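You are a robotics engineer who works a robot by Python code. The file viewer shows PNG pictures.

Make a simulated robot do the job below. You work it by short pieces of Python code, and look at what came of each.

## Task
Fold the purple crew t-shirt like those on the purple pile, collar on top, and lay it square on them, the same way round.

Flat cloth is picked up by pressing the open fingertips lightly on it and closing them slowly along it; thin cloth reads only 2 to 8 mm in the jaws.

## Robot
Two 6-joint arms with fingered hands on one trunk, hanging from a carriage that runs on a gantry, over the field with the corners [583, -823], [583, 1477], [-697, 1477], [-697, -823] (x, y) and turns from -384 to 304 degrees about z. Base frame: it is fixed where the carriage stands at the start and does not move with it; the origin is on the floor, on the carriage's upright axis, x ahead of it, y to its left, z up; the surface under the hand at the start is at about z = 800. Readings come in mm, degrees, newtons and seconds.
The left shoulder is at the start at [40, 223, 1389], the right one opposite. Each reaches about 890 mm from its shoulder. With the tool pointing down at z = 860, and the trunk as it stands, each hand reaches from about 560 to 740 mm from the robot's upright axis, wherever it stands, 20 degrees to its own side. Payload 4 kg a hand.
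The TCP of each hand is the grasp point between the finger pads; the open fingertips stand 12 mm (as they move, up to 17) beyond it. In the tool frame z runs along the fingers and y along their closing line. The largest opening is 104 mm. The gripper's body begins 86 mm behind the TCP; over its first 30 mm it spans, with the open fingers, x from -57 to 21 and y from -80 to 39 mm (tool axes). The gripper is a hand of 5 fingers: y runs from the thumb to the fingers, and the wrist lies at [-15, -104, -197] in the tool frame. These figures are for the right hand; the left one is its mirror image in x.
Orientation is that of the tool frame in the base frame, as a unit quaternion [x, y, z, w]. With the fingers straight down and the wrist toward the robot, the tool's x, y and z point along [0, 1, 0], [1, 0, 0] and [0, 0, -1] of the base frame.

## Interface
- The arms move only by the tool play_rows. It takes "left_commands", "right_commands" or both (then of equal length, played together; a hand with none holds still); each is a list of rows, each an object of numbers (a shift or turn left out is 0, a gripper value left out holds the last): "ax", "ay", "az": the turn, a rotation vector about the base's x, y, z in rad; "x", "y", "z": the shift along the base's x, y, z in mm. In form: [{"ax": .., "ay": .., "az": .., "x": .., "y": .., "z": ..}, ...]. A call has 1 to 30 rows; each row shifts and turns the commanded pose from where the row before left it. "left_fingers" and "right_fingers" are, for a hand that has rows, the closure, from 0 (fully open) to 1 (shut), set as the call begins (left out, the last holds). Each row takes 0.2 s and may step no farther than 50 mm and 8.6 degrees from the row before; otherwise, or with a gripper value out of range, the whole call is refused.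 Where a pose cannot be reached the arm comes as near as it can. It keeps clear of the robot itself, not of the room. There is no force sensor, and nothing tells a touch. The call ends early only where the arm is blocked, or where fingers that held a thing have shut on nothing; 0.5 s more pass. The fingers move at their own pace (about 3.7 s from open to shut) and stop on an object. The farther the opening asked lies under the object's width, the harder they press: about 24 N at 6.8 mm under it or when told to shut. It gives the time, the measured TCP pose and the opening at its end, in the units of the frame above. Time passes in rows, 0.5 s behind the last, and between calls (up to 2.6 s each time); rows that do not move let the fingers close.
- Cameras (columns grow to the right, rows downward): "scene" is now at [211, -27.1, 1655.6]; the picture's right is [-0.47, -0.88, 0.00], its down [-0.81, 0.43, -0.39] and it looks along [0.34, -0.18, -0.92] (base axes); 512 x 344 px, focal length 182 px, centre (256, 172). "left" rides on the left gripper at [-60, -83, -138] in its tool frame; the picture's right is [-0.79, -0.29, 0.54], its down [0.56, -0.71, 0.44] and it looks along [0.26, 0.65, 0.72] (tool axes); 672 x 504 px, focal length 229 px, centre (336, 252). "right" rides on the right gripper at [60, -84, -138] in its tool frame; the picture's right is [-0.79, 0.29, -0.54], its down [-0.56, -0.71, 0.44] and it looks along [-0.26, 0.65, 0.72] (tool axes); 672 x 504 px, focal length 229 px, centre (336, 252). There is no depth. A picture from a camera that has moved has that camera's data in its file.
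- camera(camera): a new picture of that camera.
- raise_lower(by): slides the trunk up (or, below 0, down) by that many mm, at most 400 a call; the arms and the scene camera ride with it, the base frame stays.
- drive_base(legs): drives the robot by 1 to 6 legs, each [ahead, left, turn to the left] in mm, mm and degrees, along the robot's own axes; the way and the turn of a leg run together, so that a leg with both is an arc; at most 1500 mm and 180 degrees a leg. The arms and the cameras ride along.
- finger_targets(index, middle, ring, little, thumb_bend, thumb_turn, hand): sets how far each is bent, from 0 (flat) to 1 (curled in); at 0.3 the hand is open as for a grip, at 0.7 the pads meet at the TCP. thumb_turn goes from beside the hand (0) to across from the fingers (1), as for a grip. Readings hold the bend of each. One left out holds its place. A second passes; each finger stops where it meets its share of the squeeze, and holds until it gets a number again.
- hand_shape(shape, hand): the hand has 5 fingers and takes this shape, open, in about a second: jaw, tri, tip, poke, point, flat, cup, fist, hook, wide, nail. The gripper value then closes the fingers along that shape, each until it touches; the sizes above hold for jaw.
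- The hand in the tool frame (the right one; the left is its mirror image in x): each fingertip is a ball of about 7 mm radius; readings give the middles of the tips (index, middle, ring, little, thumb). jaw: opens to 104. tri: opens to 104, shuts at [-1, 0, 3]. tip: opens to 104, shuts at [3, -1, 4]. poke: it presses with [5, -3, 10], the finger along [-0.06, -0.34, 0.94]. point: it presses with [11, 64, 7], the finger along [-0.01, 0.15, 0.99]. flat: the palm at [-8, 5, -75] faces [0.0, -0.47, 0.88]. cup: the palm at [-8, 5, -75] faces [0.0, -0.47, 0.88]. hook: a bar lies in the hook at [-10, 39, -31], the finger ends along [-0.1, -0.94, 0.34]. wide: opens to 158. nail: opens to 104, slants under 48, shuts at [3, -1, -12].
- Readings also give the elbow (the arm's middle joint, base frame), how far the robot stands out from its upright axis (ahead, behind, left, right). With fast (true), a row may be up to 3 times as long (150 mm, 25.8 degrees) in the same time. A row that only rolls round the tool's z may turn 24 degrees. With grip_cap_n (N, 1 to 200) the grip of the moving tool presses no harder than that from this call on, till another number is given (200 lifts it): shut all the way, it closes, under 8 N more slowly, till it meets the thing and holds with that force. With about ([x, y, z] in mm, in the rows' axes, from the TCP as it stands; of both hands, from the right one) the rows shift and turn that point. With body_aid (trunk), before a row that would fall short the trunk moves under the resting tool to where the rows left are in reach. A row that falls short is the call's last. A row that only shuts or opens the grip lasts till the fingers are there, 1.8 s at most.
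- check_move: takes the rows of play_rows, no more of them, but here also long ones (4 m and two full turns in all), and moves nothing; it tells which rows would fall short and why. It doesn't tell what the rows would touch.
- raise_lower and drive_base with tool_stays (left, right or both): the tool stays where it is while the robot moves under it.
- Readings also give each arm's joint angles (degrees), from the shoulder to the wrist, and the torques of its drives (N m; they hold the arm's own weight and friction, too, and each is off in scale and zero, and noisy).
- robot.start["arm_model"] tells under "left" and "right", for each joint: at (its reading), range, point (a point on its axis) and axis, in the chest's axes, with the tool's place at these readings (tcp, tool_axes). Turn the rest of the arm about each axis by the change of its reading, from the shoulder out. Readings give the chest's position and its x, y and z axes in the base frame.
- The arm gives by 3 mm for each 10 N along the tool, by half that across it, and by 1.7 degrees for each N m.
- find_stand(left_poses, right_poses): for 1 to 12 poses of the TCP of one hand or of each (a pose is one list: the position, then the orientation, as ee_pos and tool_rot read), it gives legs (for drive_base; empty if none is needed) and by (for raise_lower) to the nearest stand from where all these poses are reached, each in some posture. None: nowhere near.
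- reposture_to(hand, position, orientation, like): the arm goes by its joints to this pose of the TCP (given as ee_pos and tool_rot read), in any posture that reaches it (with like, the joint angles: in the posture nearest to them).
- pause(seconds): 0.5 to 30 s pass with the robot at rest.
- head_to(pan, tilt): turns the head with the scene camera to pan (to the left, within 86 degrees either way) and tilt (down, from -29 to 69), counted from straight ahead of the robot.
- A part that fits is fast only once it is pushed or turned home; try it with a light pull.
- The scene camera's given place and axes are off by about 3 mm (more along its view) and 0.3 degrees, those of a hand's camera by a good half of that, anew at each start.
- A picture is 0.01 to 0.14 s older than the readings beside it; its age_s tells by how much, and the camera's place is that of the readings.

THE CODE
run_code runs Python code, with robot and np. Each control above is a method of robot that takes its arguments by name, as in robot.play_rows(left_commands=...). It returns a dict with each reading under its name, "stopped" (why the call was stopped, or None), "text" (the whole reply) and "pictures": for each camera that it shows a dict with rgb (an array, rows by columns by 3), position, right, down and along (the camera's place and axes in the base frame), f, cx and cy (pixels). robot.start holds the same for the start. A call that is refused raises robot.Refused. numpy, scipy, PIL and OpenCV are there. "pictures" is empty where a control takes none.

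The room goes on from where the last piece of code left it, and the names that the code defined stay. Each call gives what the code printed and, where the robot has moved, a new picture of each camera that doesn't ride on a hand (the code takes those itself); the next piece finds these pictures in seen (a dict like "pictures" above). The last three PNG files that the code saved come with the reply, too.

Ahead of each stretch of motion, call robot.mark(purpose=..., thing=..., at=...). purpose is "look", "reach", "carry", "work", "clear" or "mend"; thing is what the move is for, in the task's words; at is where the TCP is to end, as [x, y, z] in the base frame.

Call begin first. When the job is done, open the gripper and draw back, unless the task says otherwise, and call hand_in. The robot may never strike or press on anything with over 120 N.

Request:
begin()

```text
The code runs in /workdir/runs/start0.
clock: 0.0
left_ee_pos: [592.7, 424.6, 1046.2]
left_tool_rot: [0.707, 0.707, 0.001, 0.001]
left_finger_gap: 103.5
left_shape: jaw
left_bend: [0.3, 0.3, 0.3, 0.3, 0.3, 0.98]
left_fingertips: [[-10.8, 58.4, 2.5], [10.2, 58.8, 4.4], [30.5, 59.5, 0.7], [55.3, 55.0, -17.9], [-0.3, -58.8, 1.7]]
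left_joint angles: [25.5, 25.4, 0.0, 92.8, 25.1, -80.9, 1.2]
left_joint torques: [22.79, 10.02, -0.08, 9.74, -0.7, 0.91, 0.11]
left_elbow: [201.0, 370.0, 1121.0]
right_ee_pos: [394.3, -293.4, 1085.7]
right_tool_rot: [0.707, 0.707, 0.0, 0.0]
right_finger_gap: 103.8
right_shape: jaw
right_bend: [0.3, 0.3, 0.3, 0.3, 0.3, 0.98]
right_fingertips: [[10.9, 57.5, 2.6], [-10.1, 58.7, 4.2], [-30.4, 59.2, -0.4], [-54.7, 55.4, -17.8], [-0.6, -58.9, 2.1]]
right_joint angles: [-0.4, 58.8, 0.0, 132.2, -136.3, 80.0, -144.3]
right_joint torques: [6.84, 12.26, -0.14, 4.57, 0.35, -0.51, -0.04]
right_elbow: [69.0, -517.0, 1211.0]
trunk travel left (down, up): [-642.0, 158.0]
robot x, y, heading: [-3.9, -0.5, 0.1]
stands out: [670.0, 90.0, 490.0, 600.0]
chest position: [-0.0, 0.0, 1389.1]
chest axes: [[1.0, 0.0, 0.0], [0.0, 1.0, 0.0], [0.0, 0.0, 1.0]]
head pan, tilt: [-28.0, 67.3]
at 0 s; pictures: scene
```

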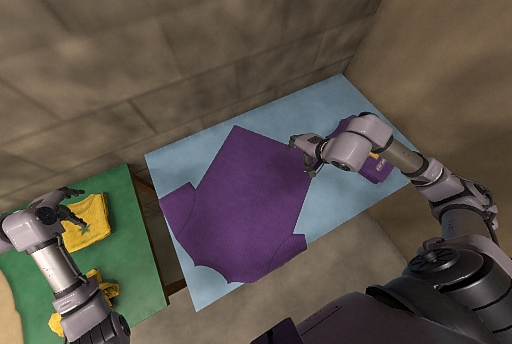

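```python
from PIL import Image
import cv2, json
print(robot.start.keys())
print(json.dumps(robot.start["arm_model"], default=str))
def save(p,name,s=1):
    im=Image.fromarray(p['rgb'])
    if s!=1: im=im.resize((int(im.width*s),int(im.height*s)),Image.LANCZOS)
    im.save(name)
P={}
for c in ['scene','left','right']:
    r=robot.camera(camera=c)
    p=r['pictures'][c]; P[c]=p
    print(c,{k:(v if k!='rgb' else v.shape) for k,v in p.items()})
    save(p,f'{c}0.png',3 if c=='scene' else 2)
print(r['text'])
```

```text
dict_keys(['stopped', 'text', 'clock', 'left_ee_pos', 'left_tool_rot', 'left_finger_gap', 'left_shape', 'left_bend', 'left_fingertips', 'left_joint angles', 'left_joint torques', 'left_elbow', 'right_ee_pos', 'right_tool_rot', 'right_finger_gap', 'right_shape', 'right_bend', 'right_fingertips', 'right_joint angles', 'right_joint torques', 'right_elbow', 'trunk travel left (down, up)', 'robot x, y, heading', 'stands out', 'chest position', 'chest axes', 'head pan, tilt', 'pictures', 'arm_model'])
{"left": {"at": [25.52, 25.36, 0.0, 92.76, 25.14, -80.95, 1.17], "range": [[-66.0, 170.0], [-23.0, 147.0], [0.0, 0.0], [2.0, 144.0], [-164.0, 164.0], [-115.0, 115.0], [-172.0, 172.0]], "point": [[40.0, 152.4, 0.0], [40.0, 223.0, 0.0], [80.2, 267.2, -84.2], [201.3, 370.4, -267.6], [301.6, 381.3, -245.2], [488.0, 439.5, -145.8], [521.2, 439.5, -189.6]], "axis": [[0.0, -1.0, 0.0], [0.9025, 0.0, 0.4308], [0.0, 0.0, 0.0], [0.1845, -0.9036, -0.3865], [-0.8826, 0.0206, -0.4696], [-0.0166, -0.9998, -0.0128], [-0.6028, -0.0002, 0.7979]], "slides": [false, false, false, false, false, false, false], "tcp": [592.7, 424.6, -342.9], "tool_axes": [[0.0003, 1.0, 0.0005], [1.0, -0.0003, 0.0012], [0.0012, 0.0005, -1.0]]}, "right": {"at": [-0.36, 58.85, 0.0, 132.16, -136.28, 79.99, -144.32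], "range": [[-66.0, 170.0], [-23.0, 147.0], [0.0, 0.0], [2.0, 144.0], [-164.0, 164.0], [-115.0, 115.0], [-172.0, 172.0]], "point": [[40.0, -152.3, 0.0], [40.0, -223.0, 0.0], [39.7, -311.3, -53.4], [69.1, -517.5, -178.2], [162.9, -479.9, -156.1], [289.9, -308.5, -106.1], [323.0, -308.4, -150.0]], "axis": [[0.0, -1.0, 0.0], [-1.0, 0.0, 0.0063], [0.0, 0.0, 0.0], [0.0054, -0.5173, 0.8558], [0.7435, 0.5744, 0.3425], [-0.466, 0.8124, -0.3505], [0.6016, 0.0004, -0.7988]], "slides": [false, false, false, false, false, false, false], "tcp": [394.2, -293.4, -303.4], "tool_axes": [[-0.0002, 1.0, 0.0004], [1.0, 0.0002, -0.0003], [-0.0003, 0.0004, -1.0]]}}
scene {'position': array([ 211. ,  -27.1, 1655.6]), 'right': array([-0.4696, -0.8829,  0.    ]), 'down': array([-0.8147,  0.4333, -0.3853]), 'along': array([ 0.3402, -0.1809, -0.9228]), 'f': 182.3, 'cx': 256.0, 'cy': 172.0, 'age_s': 0.04, 'rgb': (344, 512, 3)}
left {'position': array([ 509.2,  364.2, 1184.4]), 'right': array([-0.2878, -0.7883, -0.5439]), 'down': array([-0.7049,  0.5587, -0.4369]), 'along': array([ 0.6483,  0.2576, -0.7165]), 'f': 228.8, 'cx': 336.0, 'cy': 252.0, 'age_s': 0.039, 'rgb': (504, 672, 3)}
right {'position': array([ 311. , -233.7, 1224.4]), 'right': array([ 0.2886, -0.789 ,  0.5424]), 'down': array([-0.7057, -0.5581, -0.4365]), 'along': array([ 0.6471, -0.2568, -0.7178]), 'f': 228.8, 'cx': 336.0, 'cy': 252.0, 'age_s': 0.033, 'rgb': (504, 672, 3)}
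taken
at 0 s; pictures: scene0.png, left0.png, right0.png
```

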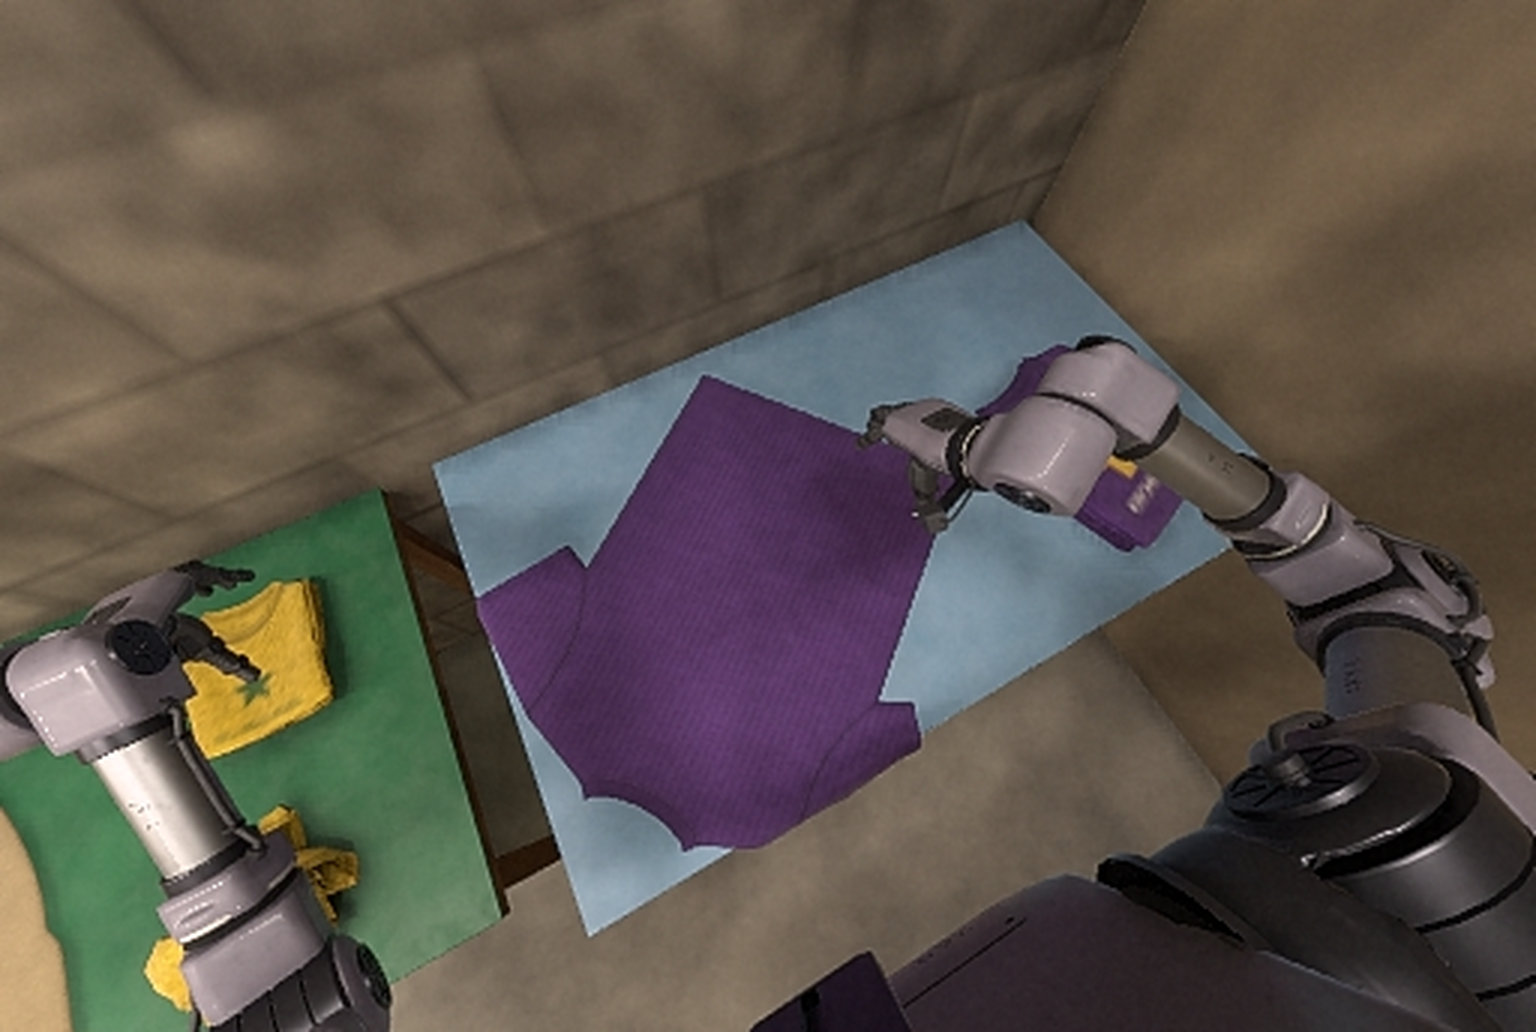

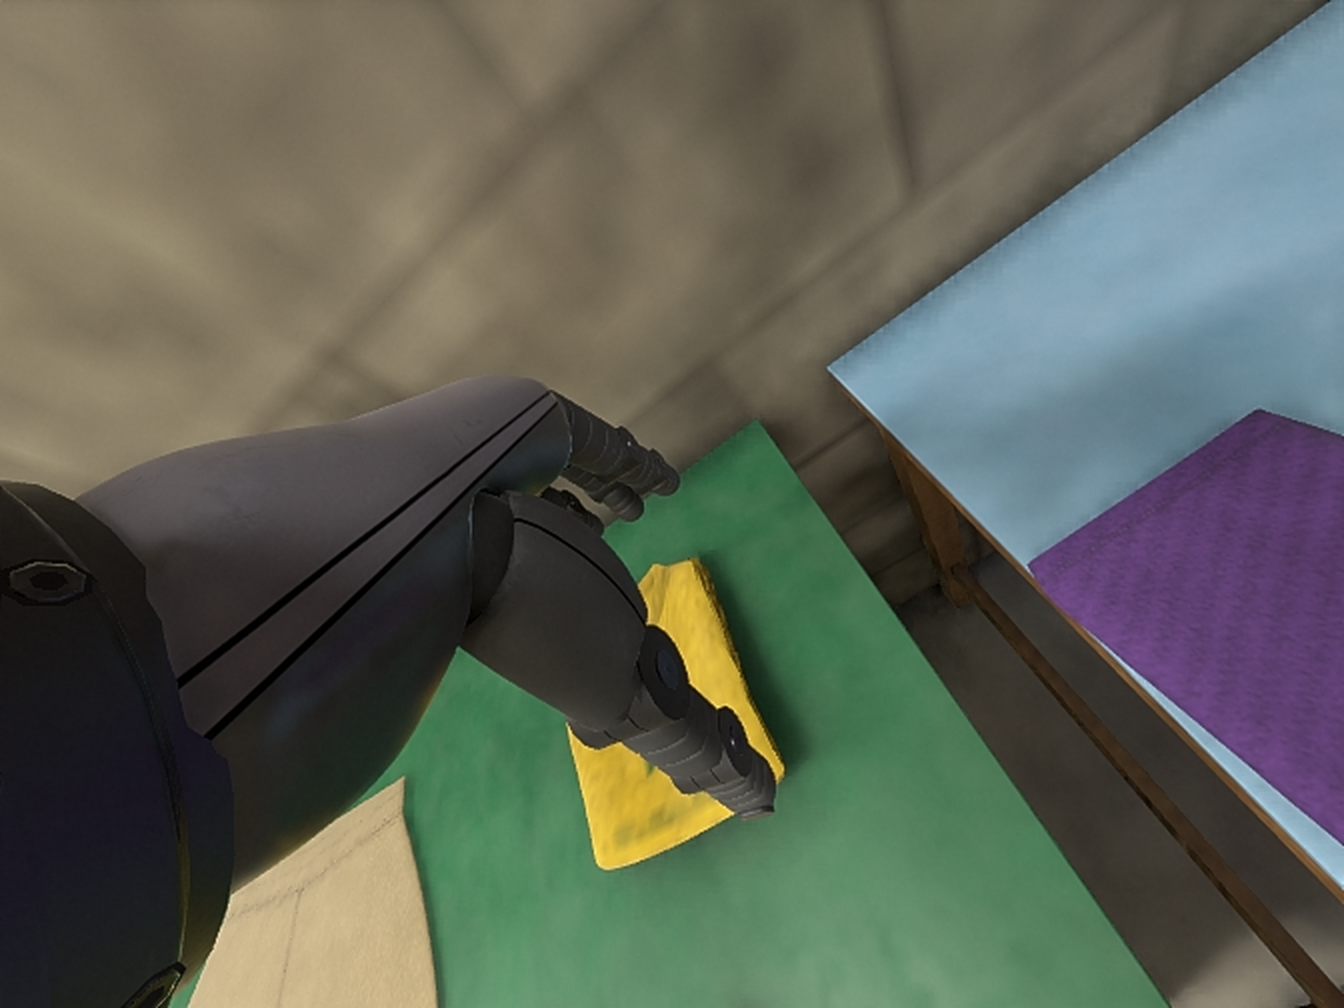

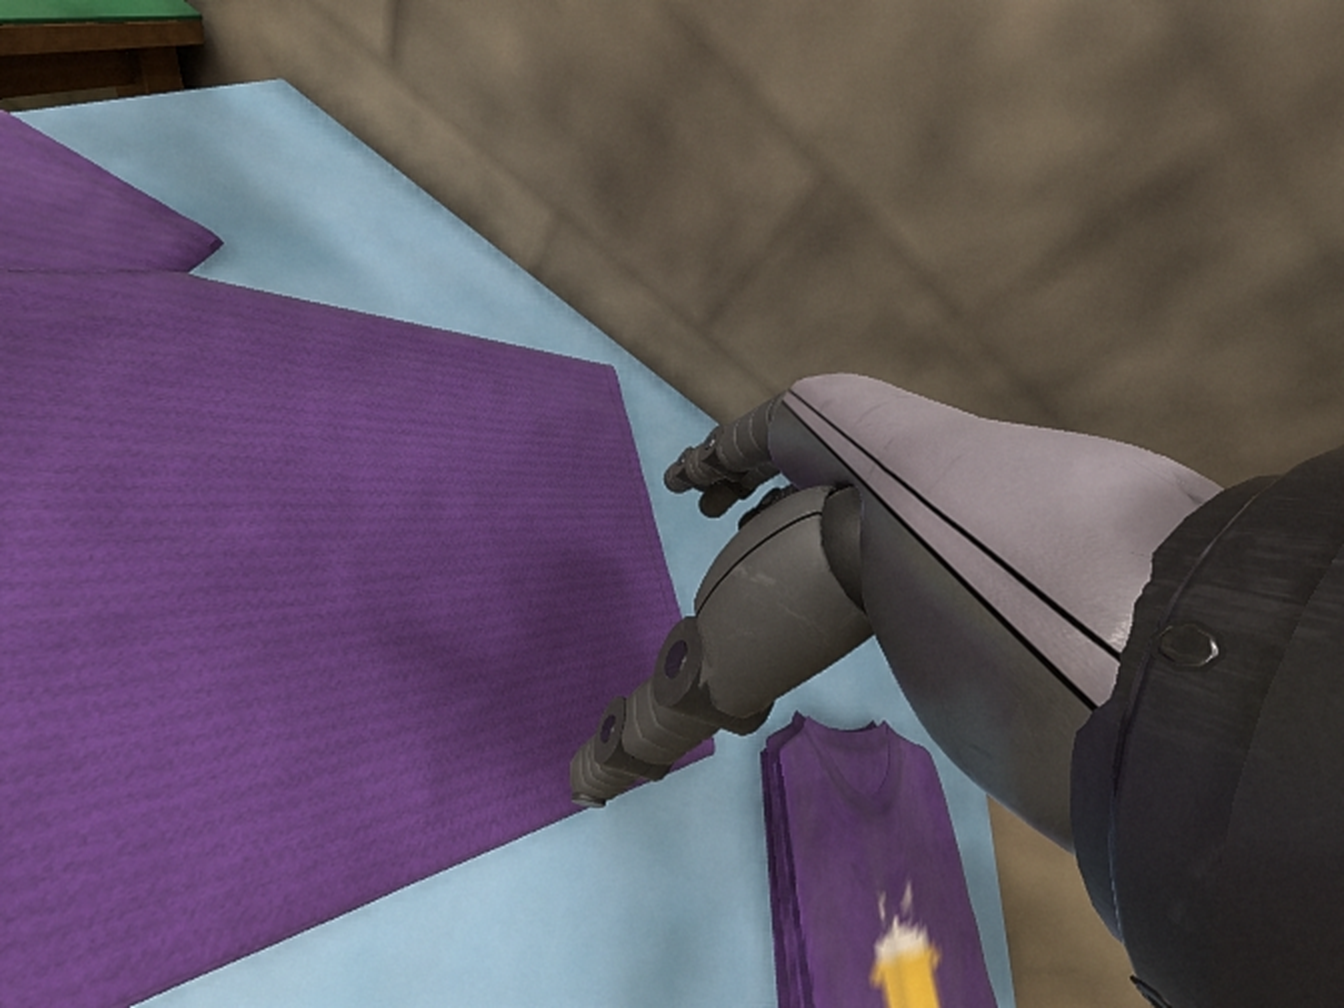

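```python
def ray(p,u,v):
    d=p['along']+p['right']*(u-p['cx'])/p['f']+p['down']*(v-p['cy'])/p['f']
    return d/np.linalg.norm(d)
def onz(p,u,v,z=800):
    d=ray(p,u,v); t=(z-p['position'][2])/d[2]
    return p['position']+t*d
def proj(p,X):
    d=np.asarray(X,float)-p['position']
    zc=d@p['along']
    return np.stack([p['cx']+p['f']*(d@p['right'])/zc, p['cy']+p['f']*(d@p['down'])/zc],-1)
def tri(obs):
    A=np.zeros((3,3));b=np.zeros(3)
    for p,u,v in obs:
        d=ray(p,u,v);M=np.eye(3)-np.outer(d,d);A+=M;b+=M@p['position']
    X=np.linalg.solve(A,b)
    return X,[np.round(proj(p,X)-[u,v],1) for p,u,v in obs]
def ortho(p,z=800,xr=(50,950),yr=(-950,350),s=1.0,name=None,grid=100,pts=None):
    H=int((xr[1]-xr[0])*s);W=int((yr[1]-yr[0])*s)
    xs=xr[1]-np.arange(H)/s; ys=yr[1]-np.arange(W)/s
    X=np.stack(list(np.meshgrid(xs,ys,indexing='ij'))+[np.full((H,W),z)],-1)
    uv=proj(p,X).astype(np.float32)
    zc=(X-p['position'])@p['along']
    uv[zc<10]=-100
    im=cv2.remap(p['rgb'],uv[...,0]-0.5,uv[...,1]-0.5,cv2.INTER_CUBIC)
    if grid:
        ov=im.copy()
        for x in range(int(np.ceil(xr[0]/grid)*grid),int(xr[1])+1,grid):
            r=int((xr[1]-x)*s);cv2.line(ov,(0,r),(W,r),(255,255,255),1)
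        for y in range(int(np.ceil(yr[0]/grid)*grid),int(yr[1])+1,grid):
            c=int((yr[1]-y)*s);cv2.line(ov,(c,0),(c,H),(255,255,255),1)
        im=cv2.addWeighted(im,0.75,ov,0.25,0)
        for x in range(int(np.ceil(xr[0]/grid)*grid),int(xr[1])+1,grid):
            r=int((xr[1]-x)*s);cv2.putText(im,str(x),(2,r-2),0,0.45,(255,255,0),1)
        for y in range(int(np.ceil(yr[0]/grid)*grid),int(yr[1])+1,grid):
            c=int((yr[1]-y)*s);cv2.putText(im,str(y),(c+2,12),0,0.45,(255,255,0),1)
    if pts is not None:
        for q in pts:
            cv2.circle(im,(int((yr[1]-q[1])*s),int((xr[1]-q[0])*s)),3,(255,0,0),-1)
    if name: Image.fromarray(im).save(name)
    return im
ortho(P['scene'],name='o_scene.png')
ortho(P['right'],name='o_right.png')
S,L,R=P['scene'],P['left'],P['right']
print(tri([(S,433/3,466/3),(L,828/2,368/2),(R,281/2,79/2)]))
print(tri([(S,705/3,376/3),(R,613/2,366/2)]))
print(tri([(S,568/3,546/3),(L,1259/2,409/2),(R,223/2,242/2)]))
print(tri([(S,477/3,600/3),(L,1029/2,568/2)]))
for nm,(u,v) in dict(t1=(433,466),t2=(1024,220),t3=(589,936)).items(): print(nm,onz(S,u/3,v/3))
```

```text
(array([886.01071185, 277.84251007, 802.05556315]), [array([ 0.6, -0.2]), array([-0.7,  0.3]), array([-0.8, -0.8])])
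(array([ 832.54994364, -224.11607877,  807.33140934]), [array([ 0.1, -0.2]), array([-0.5, -0. ])])
(array([630.87834724, 118.2452852 , 807.53805426]), [array([ 0.7, -0.3]), array([-2. ,  0.6]), array([-1.9, -1.2])])
(array([609.7812504 , 277.88027543, 813.07730644]), [array([-0.,  0.]), array([-0. , -0.1])])
t1 [888.03280515 281.661825   800.        ]
t2 [  883.39951269 -1019.77561991   800.        ]
t3 [118.49552572 282.39095123 800.        ]
at 0 s; pictures: o_scene.png, o_right.png
```

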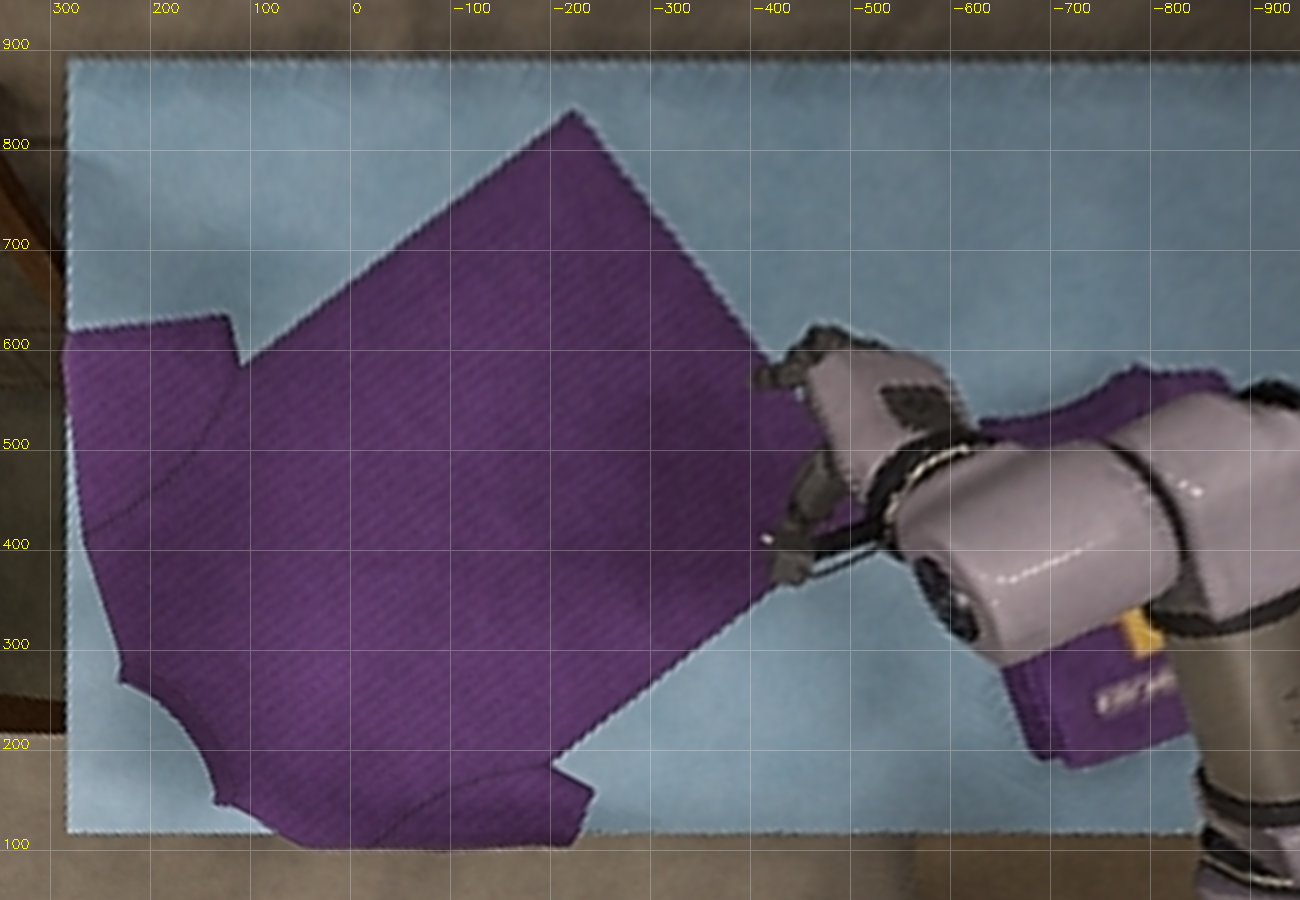

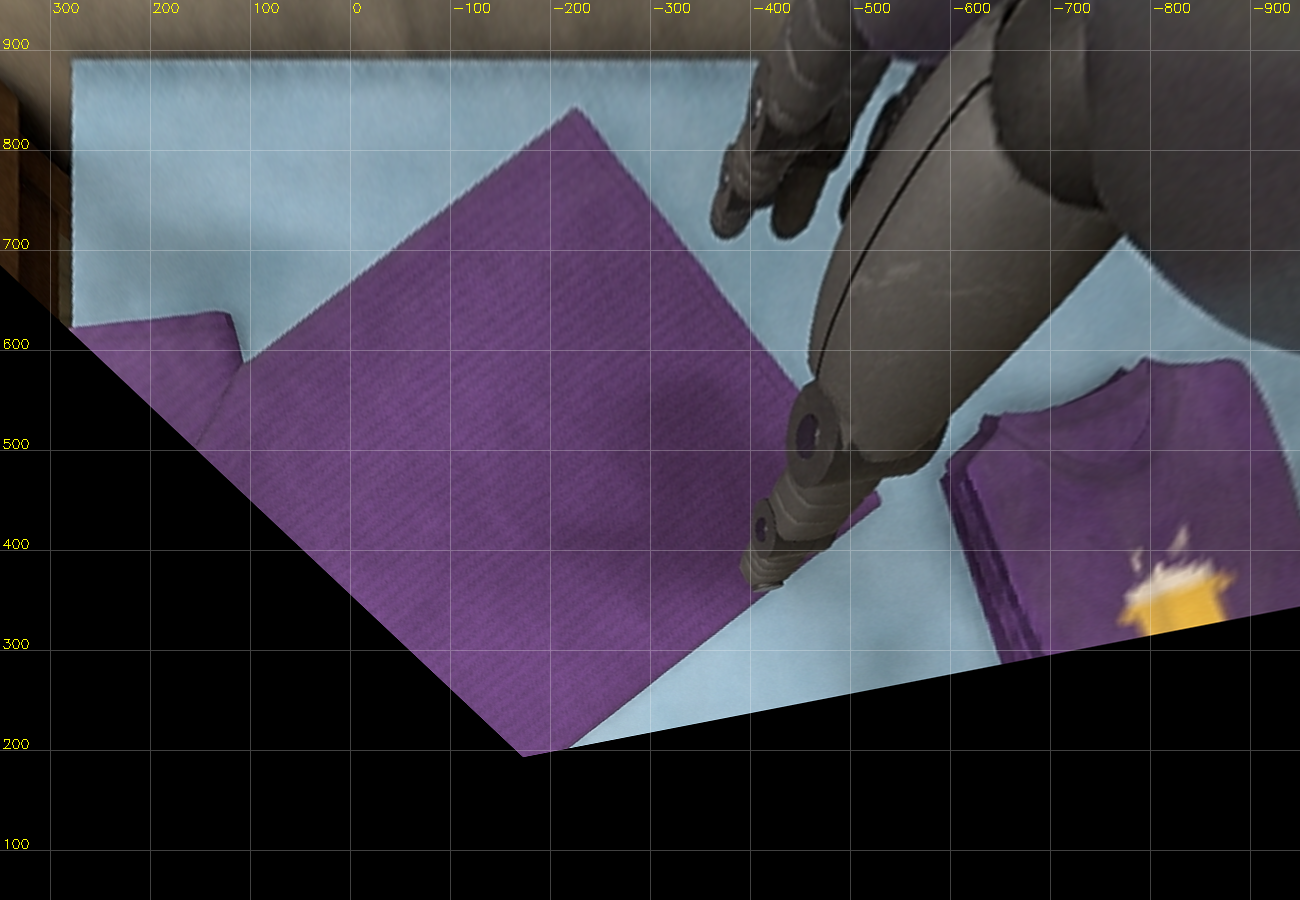

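```python
from scipy.spatial.transform import Rotation as Rot
from scipy.optimize import least_squares
AM=robot.start['arm_model']
IDX=[0,1,3,4,5,6]
def rodr(a,t):
    K=np.array([[0,-a[2],a[1]],[a[2],0,-a[0]],[-a[1],a[0],0]])
    return np.eye(3)+np.sin(t)*K+(1-np.cos(t))*K@K
MOD={}
for h in ['left','right']:
    m=AM[h]
    ax=np.array(m['axis'])[IDX]; ax/=np.linalg.norm(ax,axis=1)[:,None]
    MOD[h]=dict(q0=np.array(m['at'])[IDX],rng=np.array(m['range'])[IDX],pt=np.array(m['point'])[IDX],ax=ax,tcp=np.array(m['tcp']),R=Rot.from_matrix(np.array(m['tool_axes']).T).as_matrix())
def fk(h,q,full=False):
    m=MOD[h];Rm=np.eye(3);t=np.zeros(3);pts=[];axs=[]
    for i in range(6):
        pts.append(Rm@m['pt'][i]+t);axs.append(Rm@m['ax'][i])
        Ri=rodr(m['ax'][i],np.radians(q[i]-m['q0'][i]))
        t=t+Rm@(m['pt'][i]-Ri@m['pt'][i]);Rm=Rm@Ri
    p=Rm@m['tcp']+t;Ro=Rm@m['R']
    if full: return p,Ro,np.array(pts),np.array(axs)
    return p,Ro
def ik(h,p,Rt,q,it=40):
    m=MOD[h];q=np.array(q,float)
    for k in range(it):
        pc,Rc,pts,axs=fk(h,q,True)
        e=np.r_[p-pc,200*Rot.from_matrix(Rt@Rc.T).as_rotvec()]
        if np.linalg.norm(e)<0.2: break
        J=np.vstack([np.cross(axs,pc-pts).T,200*axs.T])
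        dq=np.degrees(np.linalg.solve(J.T@J+25*np.eye(6),J.T@e))
        mx=np.abs(dq).max()
        if mx>25: dq*=25/mx
        q=np.clip(q+dq,m['rng'][:,0],m['rng'][:,1])
    return q,np.linalg.norm(e)
def Rz(d): return Rot.from_euler('z',d,degrees=True).as_matrix()
RD=np.array([[0,1,0],[1,0,0],[0,0,-1.]]).T
def tool(yaw,pitch=0,roll=0):
    # yaw: heading of tool y (thumb->fingers); pitch>0: fingers point forward (along heading); roll>0: fingers point to the left
    return Rz(yaw)@Rot.from_euler('y',-pitch,degrees=True).as_matrix()@Rot.from_euler('x',roll,degrees=True).as_matrix()@RD
def margin(h,q):
    r=MOD[h]['rng'];return np.minimum(q-r[:,0],r[:,1]-q).min()
seeds={'left':[[25,25,92,25,-80,1],[0,58,132,136,80,144],[20,60,90,-130,80,-170],[20,70,90,70,-60,0]],
       'right':[[25,25,92,-25,-80,-1],[0,58,132,-136,80,-144],[20,60,90,130,80,170],[20,70,90,-70,-60,0]]}
import time
t0=time.time()
for dz in [-580,-480,-380,-280]:
  print('dz',dz)
  for x in range(800,249,-50):
    s=''
    for y in range(-100,601,50):
        q,e=ik('left',np.array([x,y,dz]),tool(0),seeds['left'][0])
        s+=' %3d'%margin('left',q) if e<1 else '   .'
    print(x,s)
print(time.time()-t0)
```

```text
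dz -580
800    .   .   .   .   .   .   .   .   .   .   .   .   .   .   .
750    .   .   .   .   .   .   .   .   .   .   .   .   .   .   .
700    .   .   .   .   .   .   .   .   .   .   .   .   .   .   .
650    .   .   .   4   7  11  16  21  25  30  12   .   .   .   .
600    .   .   .   1   5  10  15  20  26  31  36  41  23   .   .
550    .   .   .   .   3   8  14  20  26  32  38  43  48  37   .
500    .   .   .   .   0   6  13  20  27  34  40  46  51  55  40
450    .   .   .   .   .   4  11  19  27  35  43  49  55  59  57
400    .   .   .   .   .   1  10  19  28  37  45  51  52  55  60
350    .   .   .   .   .   .   8  18  29  38  41  41  42  43  47
300    .   .   .   .   .   .   7  18  29  33  32  31  31  32  35
250    .   .   .   .   .   .   5  17  26  25  23  22  21  21  23
dz -480
800    .   .   .   .   .   .   .   .   .   .   .   .   .   .   .
750    .   .   .   .   .   .   .   .   .   .   .   .   .   .   .
700    .   .   0   3   6  11  16  20  25  30  30   .   .   .   .
650    .   .   .   .   4   9  14  20  26  32  37  41  38   .   .
600    .   .   .   .   1   7  13  20  26  33  39  45  49  49  21
550    .   .   .   .   .   4  11  19  27  35  42  49  54  58  54
500    .   .   .   .   .   1   9  19  28  37  45  49  55  62  63
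450    .   .   .   .   .   .   7  18  29  33  36  40  45  52  61
400    .   .   .   .   .   .   4  17  24  25  28  33  38  42  45
350    .   .   .   .   .   .   1  16  17  19  23  28  24  21  21
300    .   .   .   .   .   .   .  12  12  15  19  10   .   .   .
250    .   .   .   .   .   .   .   7   8  12   5   .   .   .   .
dz -380
800    .   .   .   .   .   .   .   .   .   .   .   .   .   .   .
750    .   .   .   3   7  11  16  21  25  30  11   .   .   .   .
700    .   .   .   0   4   9  15  20  26  31  36  41  31   .   .
650    .   .   .   .   1   7  13  20  26  33  39  44  47  47   .
600    .   .   .   .   .   4  11  19  27  35  38  41  44  47  49
550    .   .   .   .   .   0   9  18  28  32  36  40  45  48  50
500    .   .   .   .   .   .   6  18  27  29  31  35  41  48  57
450    .   .   .   .   .   .   2  16  18  19  22  26  32  39  48
400    .   .   .   .   .   .   .  10  10  11  14   .   .   .   .
350    .   .   .   .   .   .   .   3   2   4   .   .   .   .   .
300    .   .   .   .   .   .   .   .   .   .   .   .   .   .   .
250    .   .   .   .   .   .   .   .   .   .   .   .   .   .   .
dz -280
800    .   .   .   .   .   .   .   .   .   .   .   .   .   .   .
750    .   .   .   1   6  10  15  20  26  31  35  23   .   .   .
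700    .   .   .   .   3   8  14  20  26  32  35  38  42  26   .
650    .   .   .   .   .   5  12  19  24  26  28  31  34  37  41
600    .   .   .   .   .   2  10  18  18  20  23  27  31  34  37
550    .   .   .   .   .   .   7  13  13  16  21  28  33  37  40
500    .   .   .   .   .   .   3   8   9  15  23  27  33  40  49
450    .   .   .   .   .   .   .   4   6  10  13   .   .   .   .
400    .   .   .   .   .   .   .   1   0   0   .   .   .   .   .
350    .   .   .   .   .   .   .   .   .   .   .   .   .   .   .
300    .   .   .   .   .   .   .   .   .   .   .   .   .   .   .
250    .   .   .   .   .   .   .   .   .   .   .   .   .   .   .
3.320322036743164
at 0 s; pictures: none, as the robot has not moved
```

```python
print('side wall floor',onz(S,1100/3,630/3,0),onz(S,1220/3,780/3,0))
for u,v in [(1145,0),(1030,222)]:
    d=ray(S,u/3,v/3);print('corner bearing',d[1]/d[0], [ (x,S['position'][1]+(x-S['position'][0])*d[1]/d[0]) for x in (900,950,1000)])
print('far wall floor',onz(L,900/2,603/2,0),onz(L,1000/2,553/2,0))
def crop(p,box,s,name):
    im=Image.fromarray(p['rgb']).crop(box);im=im.resize((im.width*s,im.height*s),Image.BICUBIC)
    a=np.array(im).astype(float);a=255*(a/255)**0.7
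    Image.fromarray(a.astype(np.uint8)).save(name)
crop(S,(310,100,410,200),10,'c1.png')
crop(R,(350,340,520,504),6,'c2.png')
crop(L,(400,160,672,400),4,'c3.png')
```

```text
side wall floor [   21.69781019 -1061.19696867     0.        ] [ -447.75955118 -1074.44923139     0.        ]
corner bearing -1.526241741468088 [(900, np.float64(-1078.6805598715125)), (950, np.float64(-1154.992646944917)), (1000, np.float64(-1231.3047340183214))]
corner bearing -1.5126634987977536 [(900, np.float64(-1069.3251506716522)), (950, np.float64(-1144.9583256115397)), (1000, np.float64(-1220.5915005514275))]
far wall floor [894.94439166 348.54776799   0.        ] [885.66428521 109.87354676   0.        ]
at 0 s; pictures: c1.png, c2.png, c3.png
```

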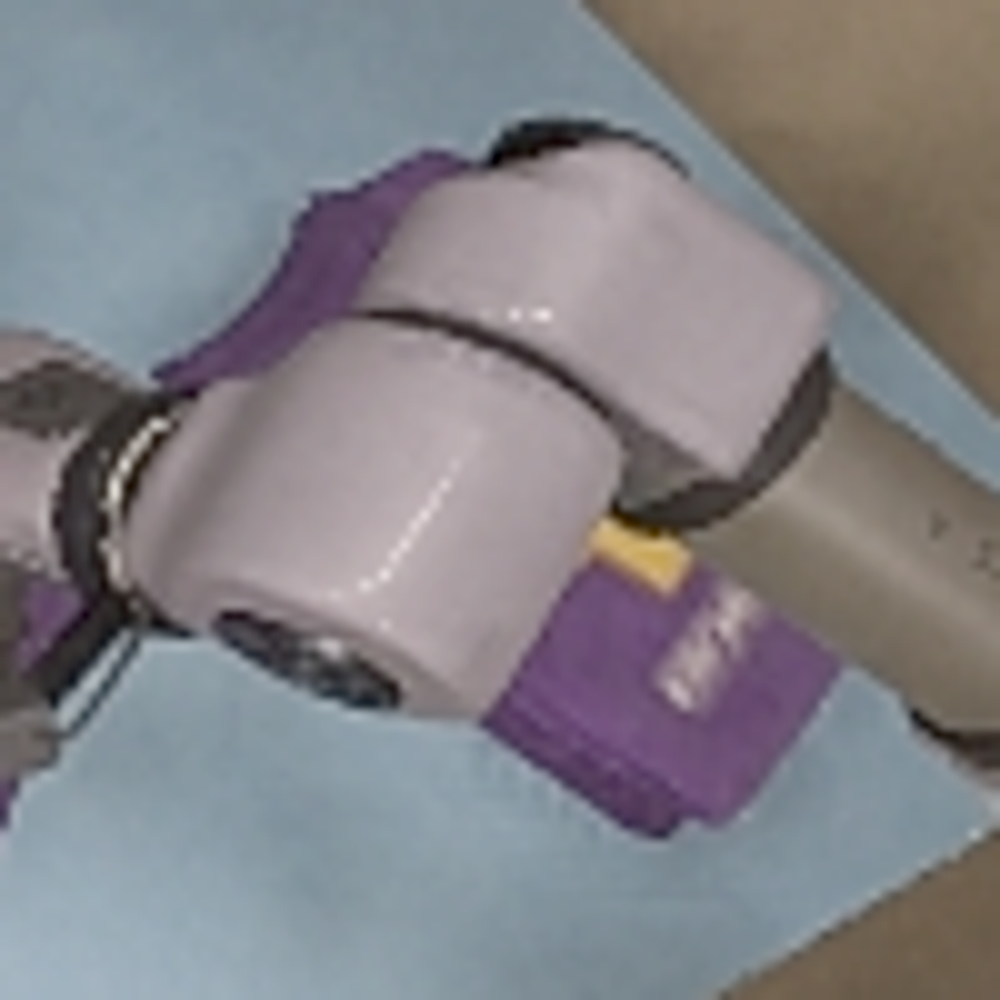

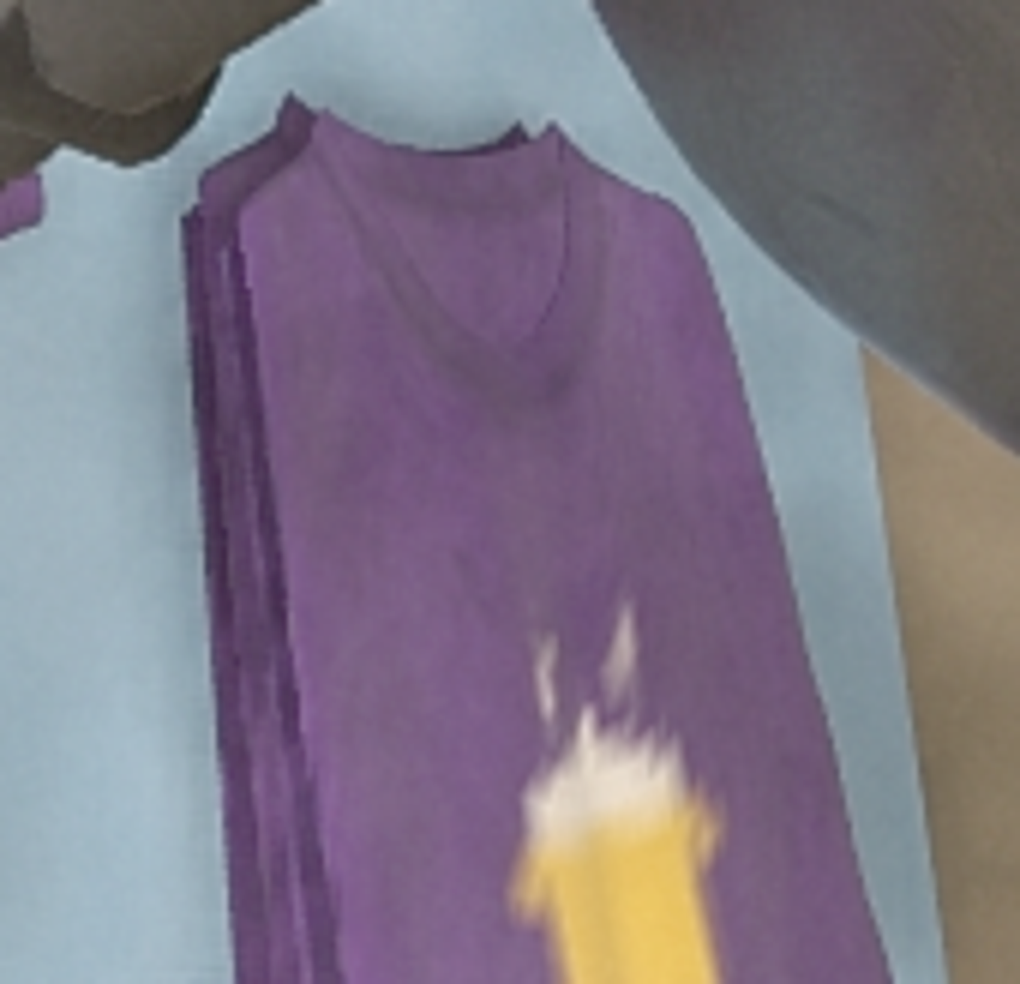

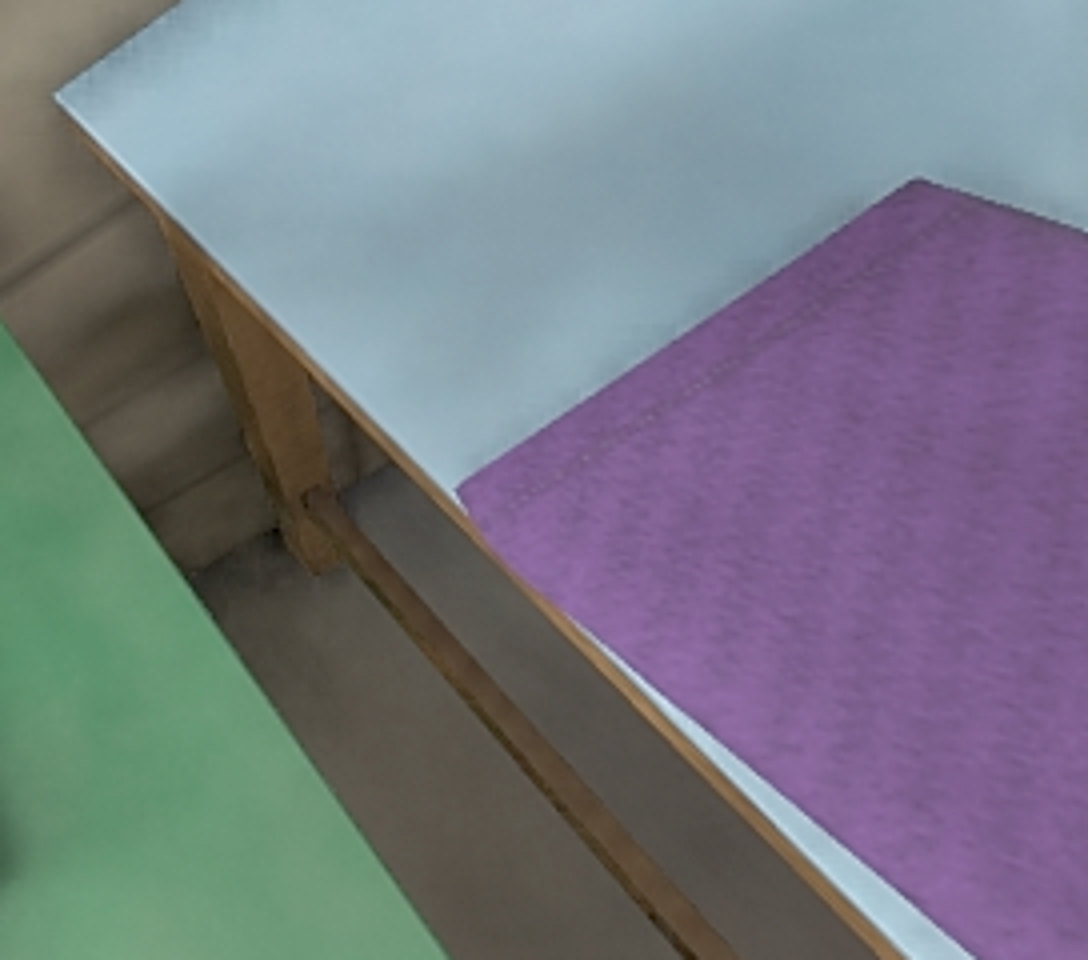

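```python
print(tri([(S,341,119.6),(R,442.2,360.5)]))
print(tri([(S,325.3,137.5),(R,398.3,355.3)]))
print(tri([(S,325.3,137.5),(R,404,358.2)]))
for z in (830,840,850):
    print(z)
    pts=dict(cl=onz(R,404,358.2,z),cr=onz(R,442.2,360.5,z),sl=onz(R,350+240/6,340+208/6,z),sr=onz(R,350+685/6,340+210/6,z),l2=onz(R,350+345/6,504,z),r2=onz(R,350+892/6,504,z),fl=onz(S,382,182.7,z),f2=onz(S,394,166.5,z),l3=onz(S,361,169,z))
    for k,v in pts.items(): print('  ',k,v.round(0))
    for a,b in [('sl','l2'),('sr','r2'),('l3','fl'),('fl','f2'),('cl','cr')]:
        d=pts[a]-pts[b];print('  ',a,b,np.degrees(np.arctan2(d[1],d[0])).round(1),np.linalg.norm(d).round(0))
ortho(R,z=840,xr=(100,650),yr=(-1000,-500),s=2,name='o1.png',grid=50)
ortho(S,z=840,xr=(100,650),yr=(-1000,-500),s=2,name='o2.png',grid=50)
```

```text
(array([ 574.60014671, -759.28807326,  826.13575517]), [array([-0.1, -0. ]), array([0.1, 0.3])])
(array([ 520.23148368, -609.25822945,  827.41799896]), [array([-0.3, -0.1]), array([0.3, 0.8])])
(array([ 499.30123628, -577.88552928,  875.04236585]), [array([0.4, 0.2]), array([-0.3, -1.1])])
830
   cl [ 522. -623.  830.]
   cr [ 573. -754.  830.]
   sl [ 472. -589.  830.]
   sr [ 572. -841.  830.]
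   l2 [ 296. -662.  830.]
   r2 [ 347. -929.  830.]
   fl [ 183. -696.  830.]
   f2 [ 219. -808.  830.]
   l3 [ 286. -655.  830.]
   sl l2 22.5 191.0
   sr r2 21.3 241.0
   l3 fl 21.8 111.0
   fl f2 108.0 118.0
   cl cr 111.4 140.0
840
   cl [ 516. -614.  840.]
   cr [ 566. -741.  840.]
   sl [ 468. -580.  840.]
   sr [ 565. -826.  840.]
   l2 [ 296. -651.  840.]
   r2 [ 346. -911.  840.]
   fl [ 183. -688.  840.]
   f2 [ 219. -799.  840.]
   l3 [ 285. -647.  840.]
   sl l2 22.5 186.0
   sr r2 21.3 235.0
   l3 fl 21.8 110.0
   fl f2 108.0 117.0
   cl cr 111.4 136.0
850
   cl [ 511. -604.  850.]
   cr [ 559. -728.  850.]
   sl [ 464. -571.  850.]
   sr [ 559. -810.  850.]
   l2 [ 296. -640.  850.]
   r2 [ 346. -893.  850.]
   fl [ 184. -680.  850.]
   f2 [ 219. -790.  850.]
   l3 [ 284. -639.  850.]
   sl l2 22.5 181.0
   sr r2 21.3 229.0
   l3 fl 21.8 108.0
   fl f2 108.0 116.0
   cl cr 111.4 133.0
at 0 s; pictures: o1.png, o2.png
```

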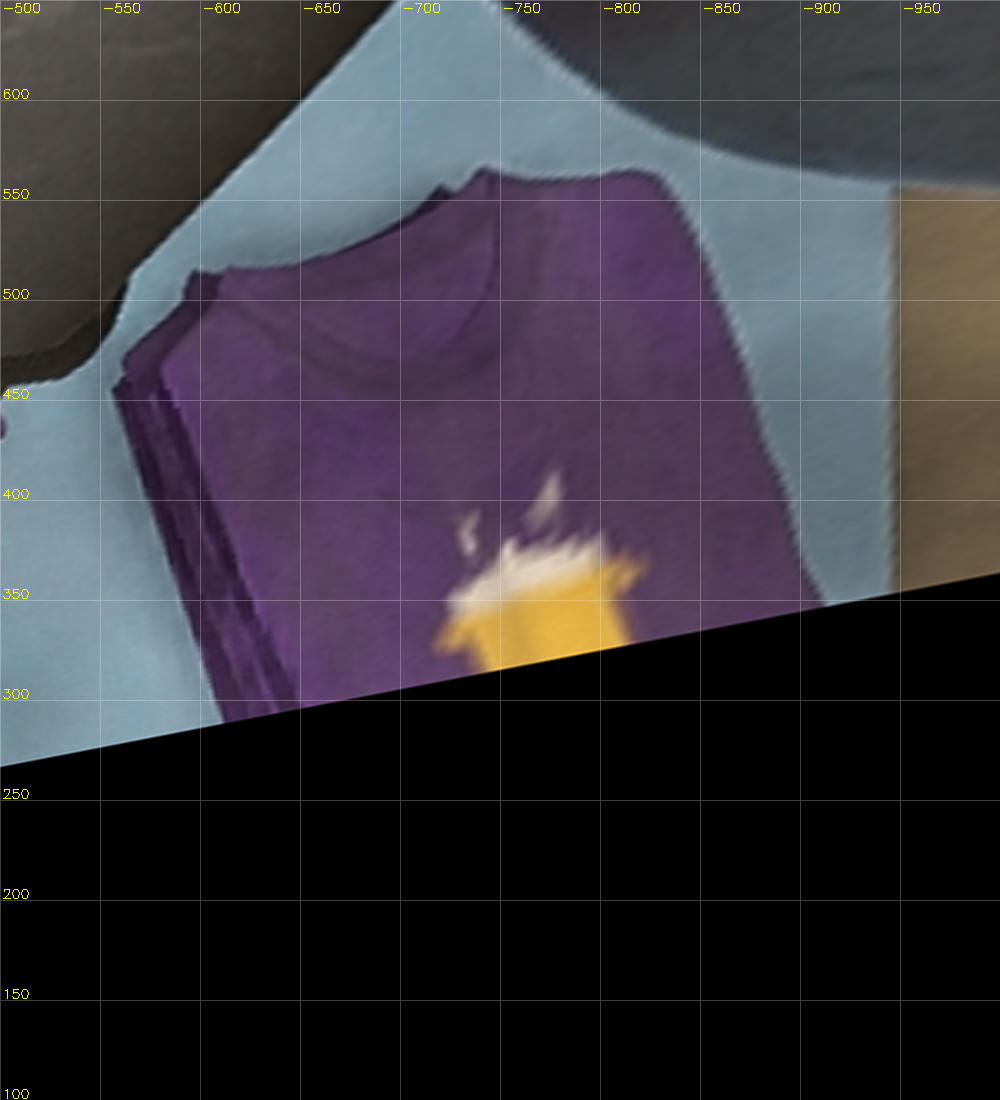

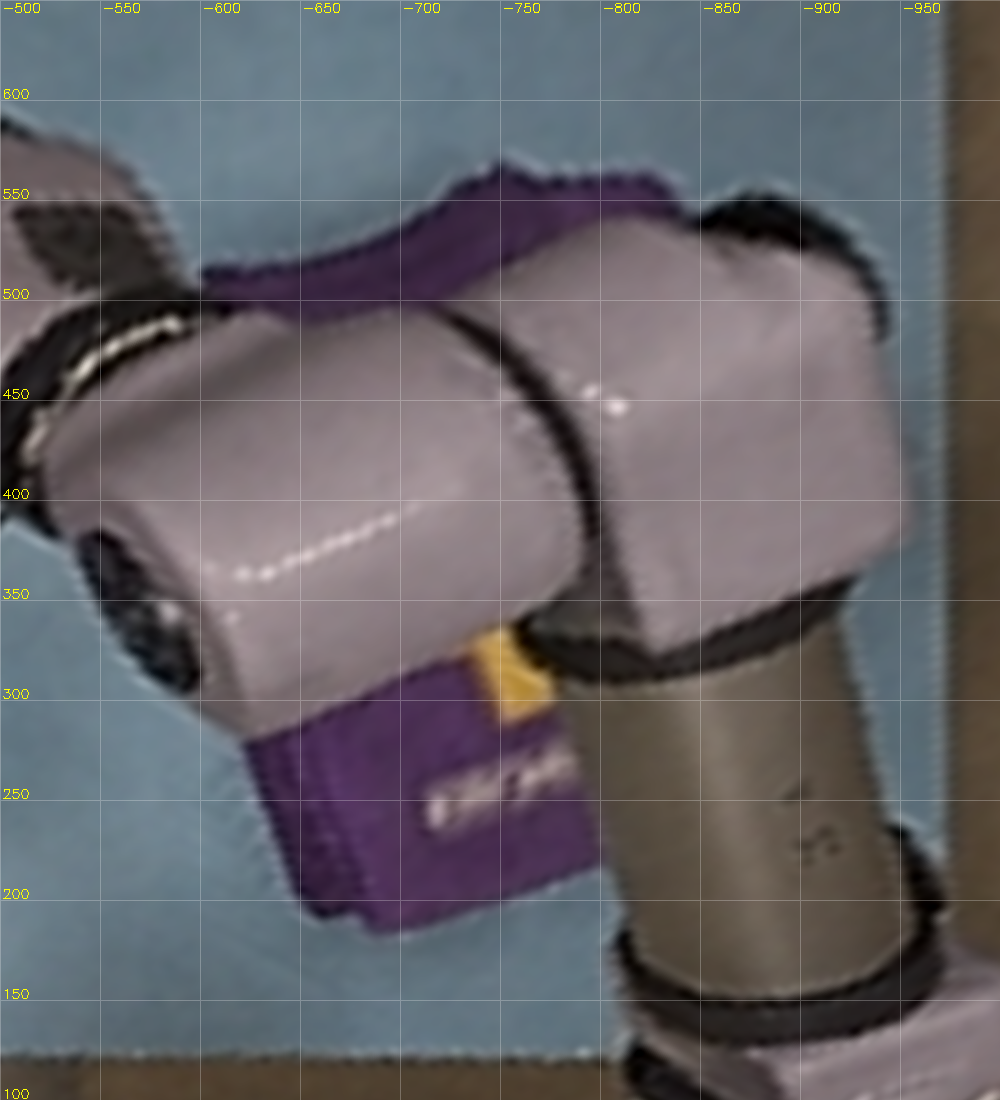

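```python
from scipy.optimize import minimize
PA=np.array([np.cos(np.radians(21.5)),np.sin(np.radians(21.5)),0]);PB=np.array([-PA[1],PA[0],0]);PC=np.array([390,-753,0.])
def pile(a,b,z): return PC+a*PA+b*PB+[0,0,z]
SO=np.array([206,182,0.]);ang=np.radians(-52.05);SU=np.array([np.cos(ang),np.sin(ang),0]);SV=np.array([-SU[1],SU[0],0])
def sh(u,v,z=805): return SO+u*SU+v*SV+[0,0,z]
def unsh(p): d=np.asarray(p)-SO; return np.array([d@SU,d@SV])
def to_chest(st,p,Rt):
    Rc=Rz(st[2]);return Rc.T@(np.asarray(p)-[st[0],st[1],st[3]]),Rc.T@Rt
def spheres(h,st,q):
    p,Ro,pts,axs=fk(h,q,True);Rc=Rz(st[2]);o=np.array([st[0],st[1],st[3]])
    s=1 if h=='right' else -1
    L_=[(pts[1],90),((pts[1]+pts[2])/2,75),(pts[2],83),(pts[3],62),((pts[3]+pts[4])/2,50),(pts[4],62),(pts[5],50)]
    for t,r in [([60*s,-84,-138],28),([-18*s,-20,-110],48),([-18*s,25,-60],42),([-5*s,0,-10],25),([-50*s,25,-25],15)]:
        L_.append((p+Ro@np.array(t,float),r))
    return np.array([Rc@a+o for a,r in L_]),np.array([r for a,r in L_])
def wallclear(h,st,q):
    c,r=spheres(h,st,q);return min((895-c[:,0]-r).min(),(c[:,1]+1060-r).min())
def armclear(st,ql,qr):
    c1,r1=spheres('left',st,ql);c2,r2=spheres('right',st,qr)
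    return (np.linalg.norm(c1[:,None]-c2[None],axis=2)-r1[:,None]-r2[None]).min()
def solve(h,st,p,Rt,q=None):
    pc,Rc=to_chest(st,p,Rt)
    return ik(h,pc,Rc,seeds[h][0] if q is None else q)
def score(h,st,p,Rt,q=None):
    q,e=solve(h,st,p,Rt,q)
    return (margin(h,q) if e<1 else -e/5),q
def evalstand(x,verbose=False):
    st=[x[0]*100,x[1]*100,x[2]*20,1389+x[3]*100];yl,yr=x[4]*20,x[5]*20
    sc=[];ql=qr=None
    for (a,z,pit) in WP:
        sl,ql=score('left',st,pile(a,105,z),Rot.from_rotvec(-np.radians(pit)*PB).as_matrix()@tool(21.5+yl),ql)
        sr,qr=score('right',st,pile(a,-105,z),Rot.from_rotvec(-np.radians(pit)*PB).as_matrix()@tool(21.5+yr),qr)
        row=[sl,sr,wallclear('left',st,ql)/4,wallclear('right',st,qr)/4,armclear(st,ql,qr)/3]
        sc+=row
        if verbose: print(np.round(row,1),ql.round(0),qr.round(0))
    sc+=[(st[1]+823)/2,(1547-st[3])/2]
    if verbose: print(np.round(st),yl,yr)
    return min(sc)
WP=[(-160,848,10),(0,1020,15),(160,1190,20)]
t0=time.time()
for yl in (-45,-90):
  for x0 in ([-2.5,-6.3,-0.8,0.3,0],[-0.8,-5,-1.8,0.3,0]):
    f=lambda x:-evalstand([x[0],x[1],x[2],x[3],yl/20,x[4]])
    r=minimize(f,x0,method='Nelder-Mead',options=dict(maxfev=250,initial_simplex=np.vstack([x0,np.array(x0)+0.6*np.eye(5)])))
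    x=r.x;print('score',-r.fun);evalstand([x[0],x[1],x[2],x[3],yl/20,x[4]],True)
print(time.time()-t0)
```

```text
score 0.7817760495685313
[ 0.8 12.4 72.1  0.8 32.4] [-12. -22.  75. -23. -19. -11.] [  9. -11.  64.  27. -36. -54.]
[ 6.3  3.2 85.8  0.8 29.8] [  3. -17.  96. -11. -50. -22.] [ 26. -20.  64.  10. -46. -38.]
[19.2  0.8 85.8  0.8 39.2] [ 30.  -4.  90.  -2. -67. -19.] [ 69. -22.  14.  12. -29. -26.]
[-204. -740.   -9. 1511.] -45.0 4.242093433874825
score -4.502751566172291
[ 2.8 22.4 72.1  0.6 43.9] [  -9.  -20.   51. -108.  -16.   85.] [ 29.  -1.  28.  59. -43. -97.]
[-4.4 11.3 89.7 13.9 41.2] [ -3. -23.  88. -35. -38.  -2.] [ 34. -12.  50.  35. -53. -68.]
[11.6 -4.5 85.9 27.4 41.9] [ 20. -11.  96. -19. -63. -10.] [ 54. -20.  40.  25. -49. -52.]
[-165. -609.  -20. 1548.] -45.0 15.24258543929919
score 5.628673732733265
[ 5.6 17.3 70.9  5.7 37. ] [  2. -17.  68.  17. -47. -79.] [ 11.  -6.  57.  32. -29. -52.]
[11.2  9.1 85.   5.8 37. ] [ 16. -12.  83.  16. -71. -69.] [ 26. -14.  61.  13. -41. -33.]
[20.4  5.9 83.7  5.8 37.2] [ 44.  -3.  69.  22. -80. -66.] [ 67. -17.  14.  13. -27. -24.]
[-217. -721.   -5. 1535.] -90.0 1.1460266525232345
score 5.036286414937699
[ 5.  18.8 70.9  5.1 37.4] [  4. -18.  64.  17. -47. -81.] [ 11.  -4.  56.  33. -28. -51.]
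[ 9.7 11.2 85.   5.1 37.4] [ 20. -13.  78.  16. -70. -71.] [ 27. -12.  61.  14. -41. -32.]
[18.2  8.2 83.7  5.1 37.5] [ 48.  -5.  62.  22. -77. -69.] [ 67. -15.  14.  15. -27. -26.]
[-225. -725.   -3. 1537.] -90.0 1.9364604421096177
13.550225496292114
at 0 s; pictures: none, as the robot has not moved
```

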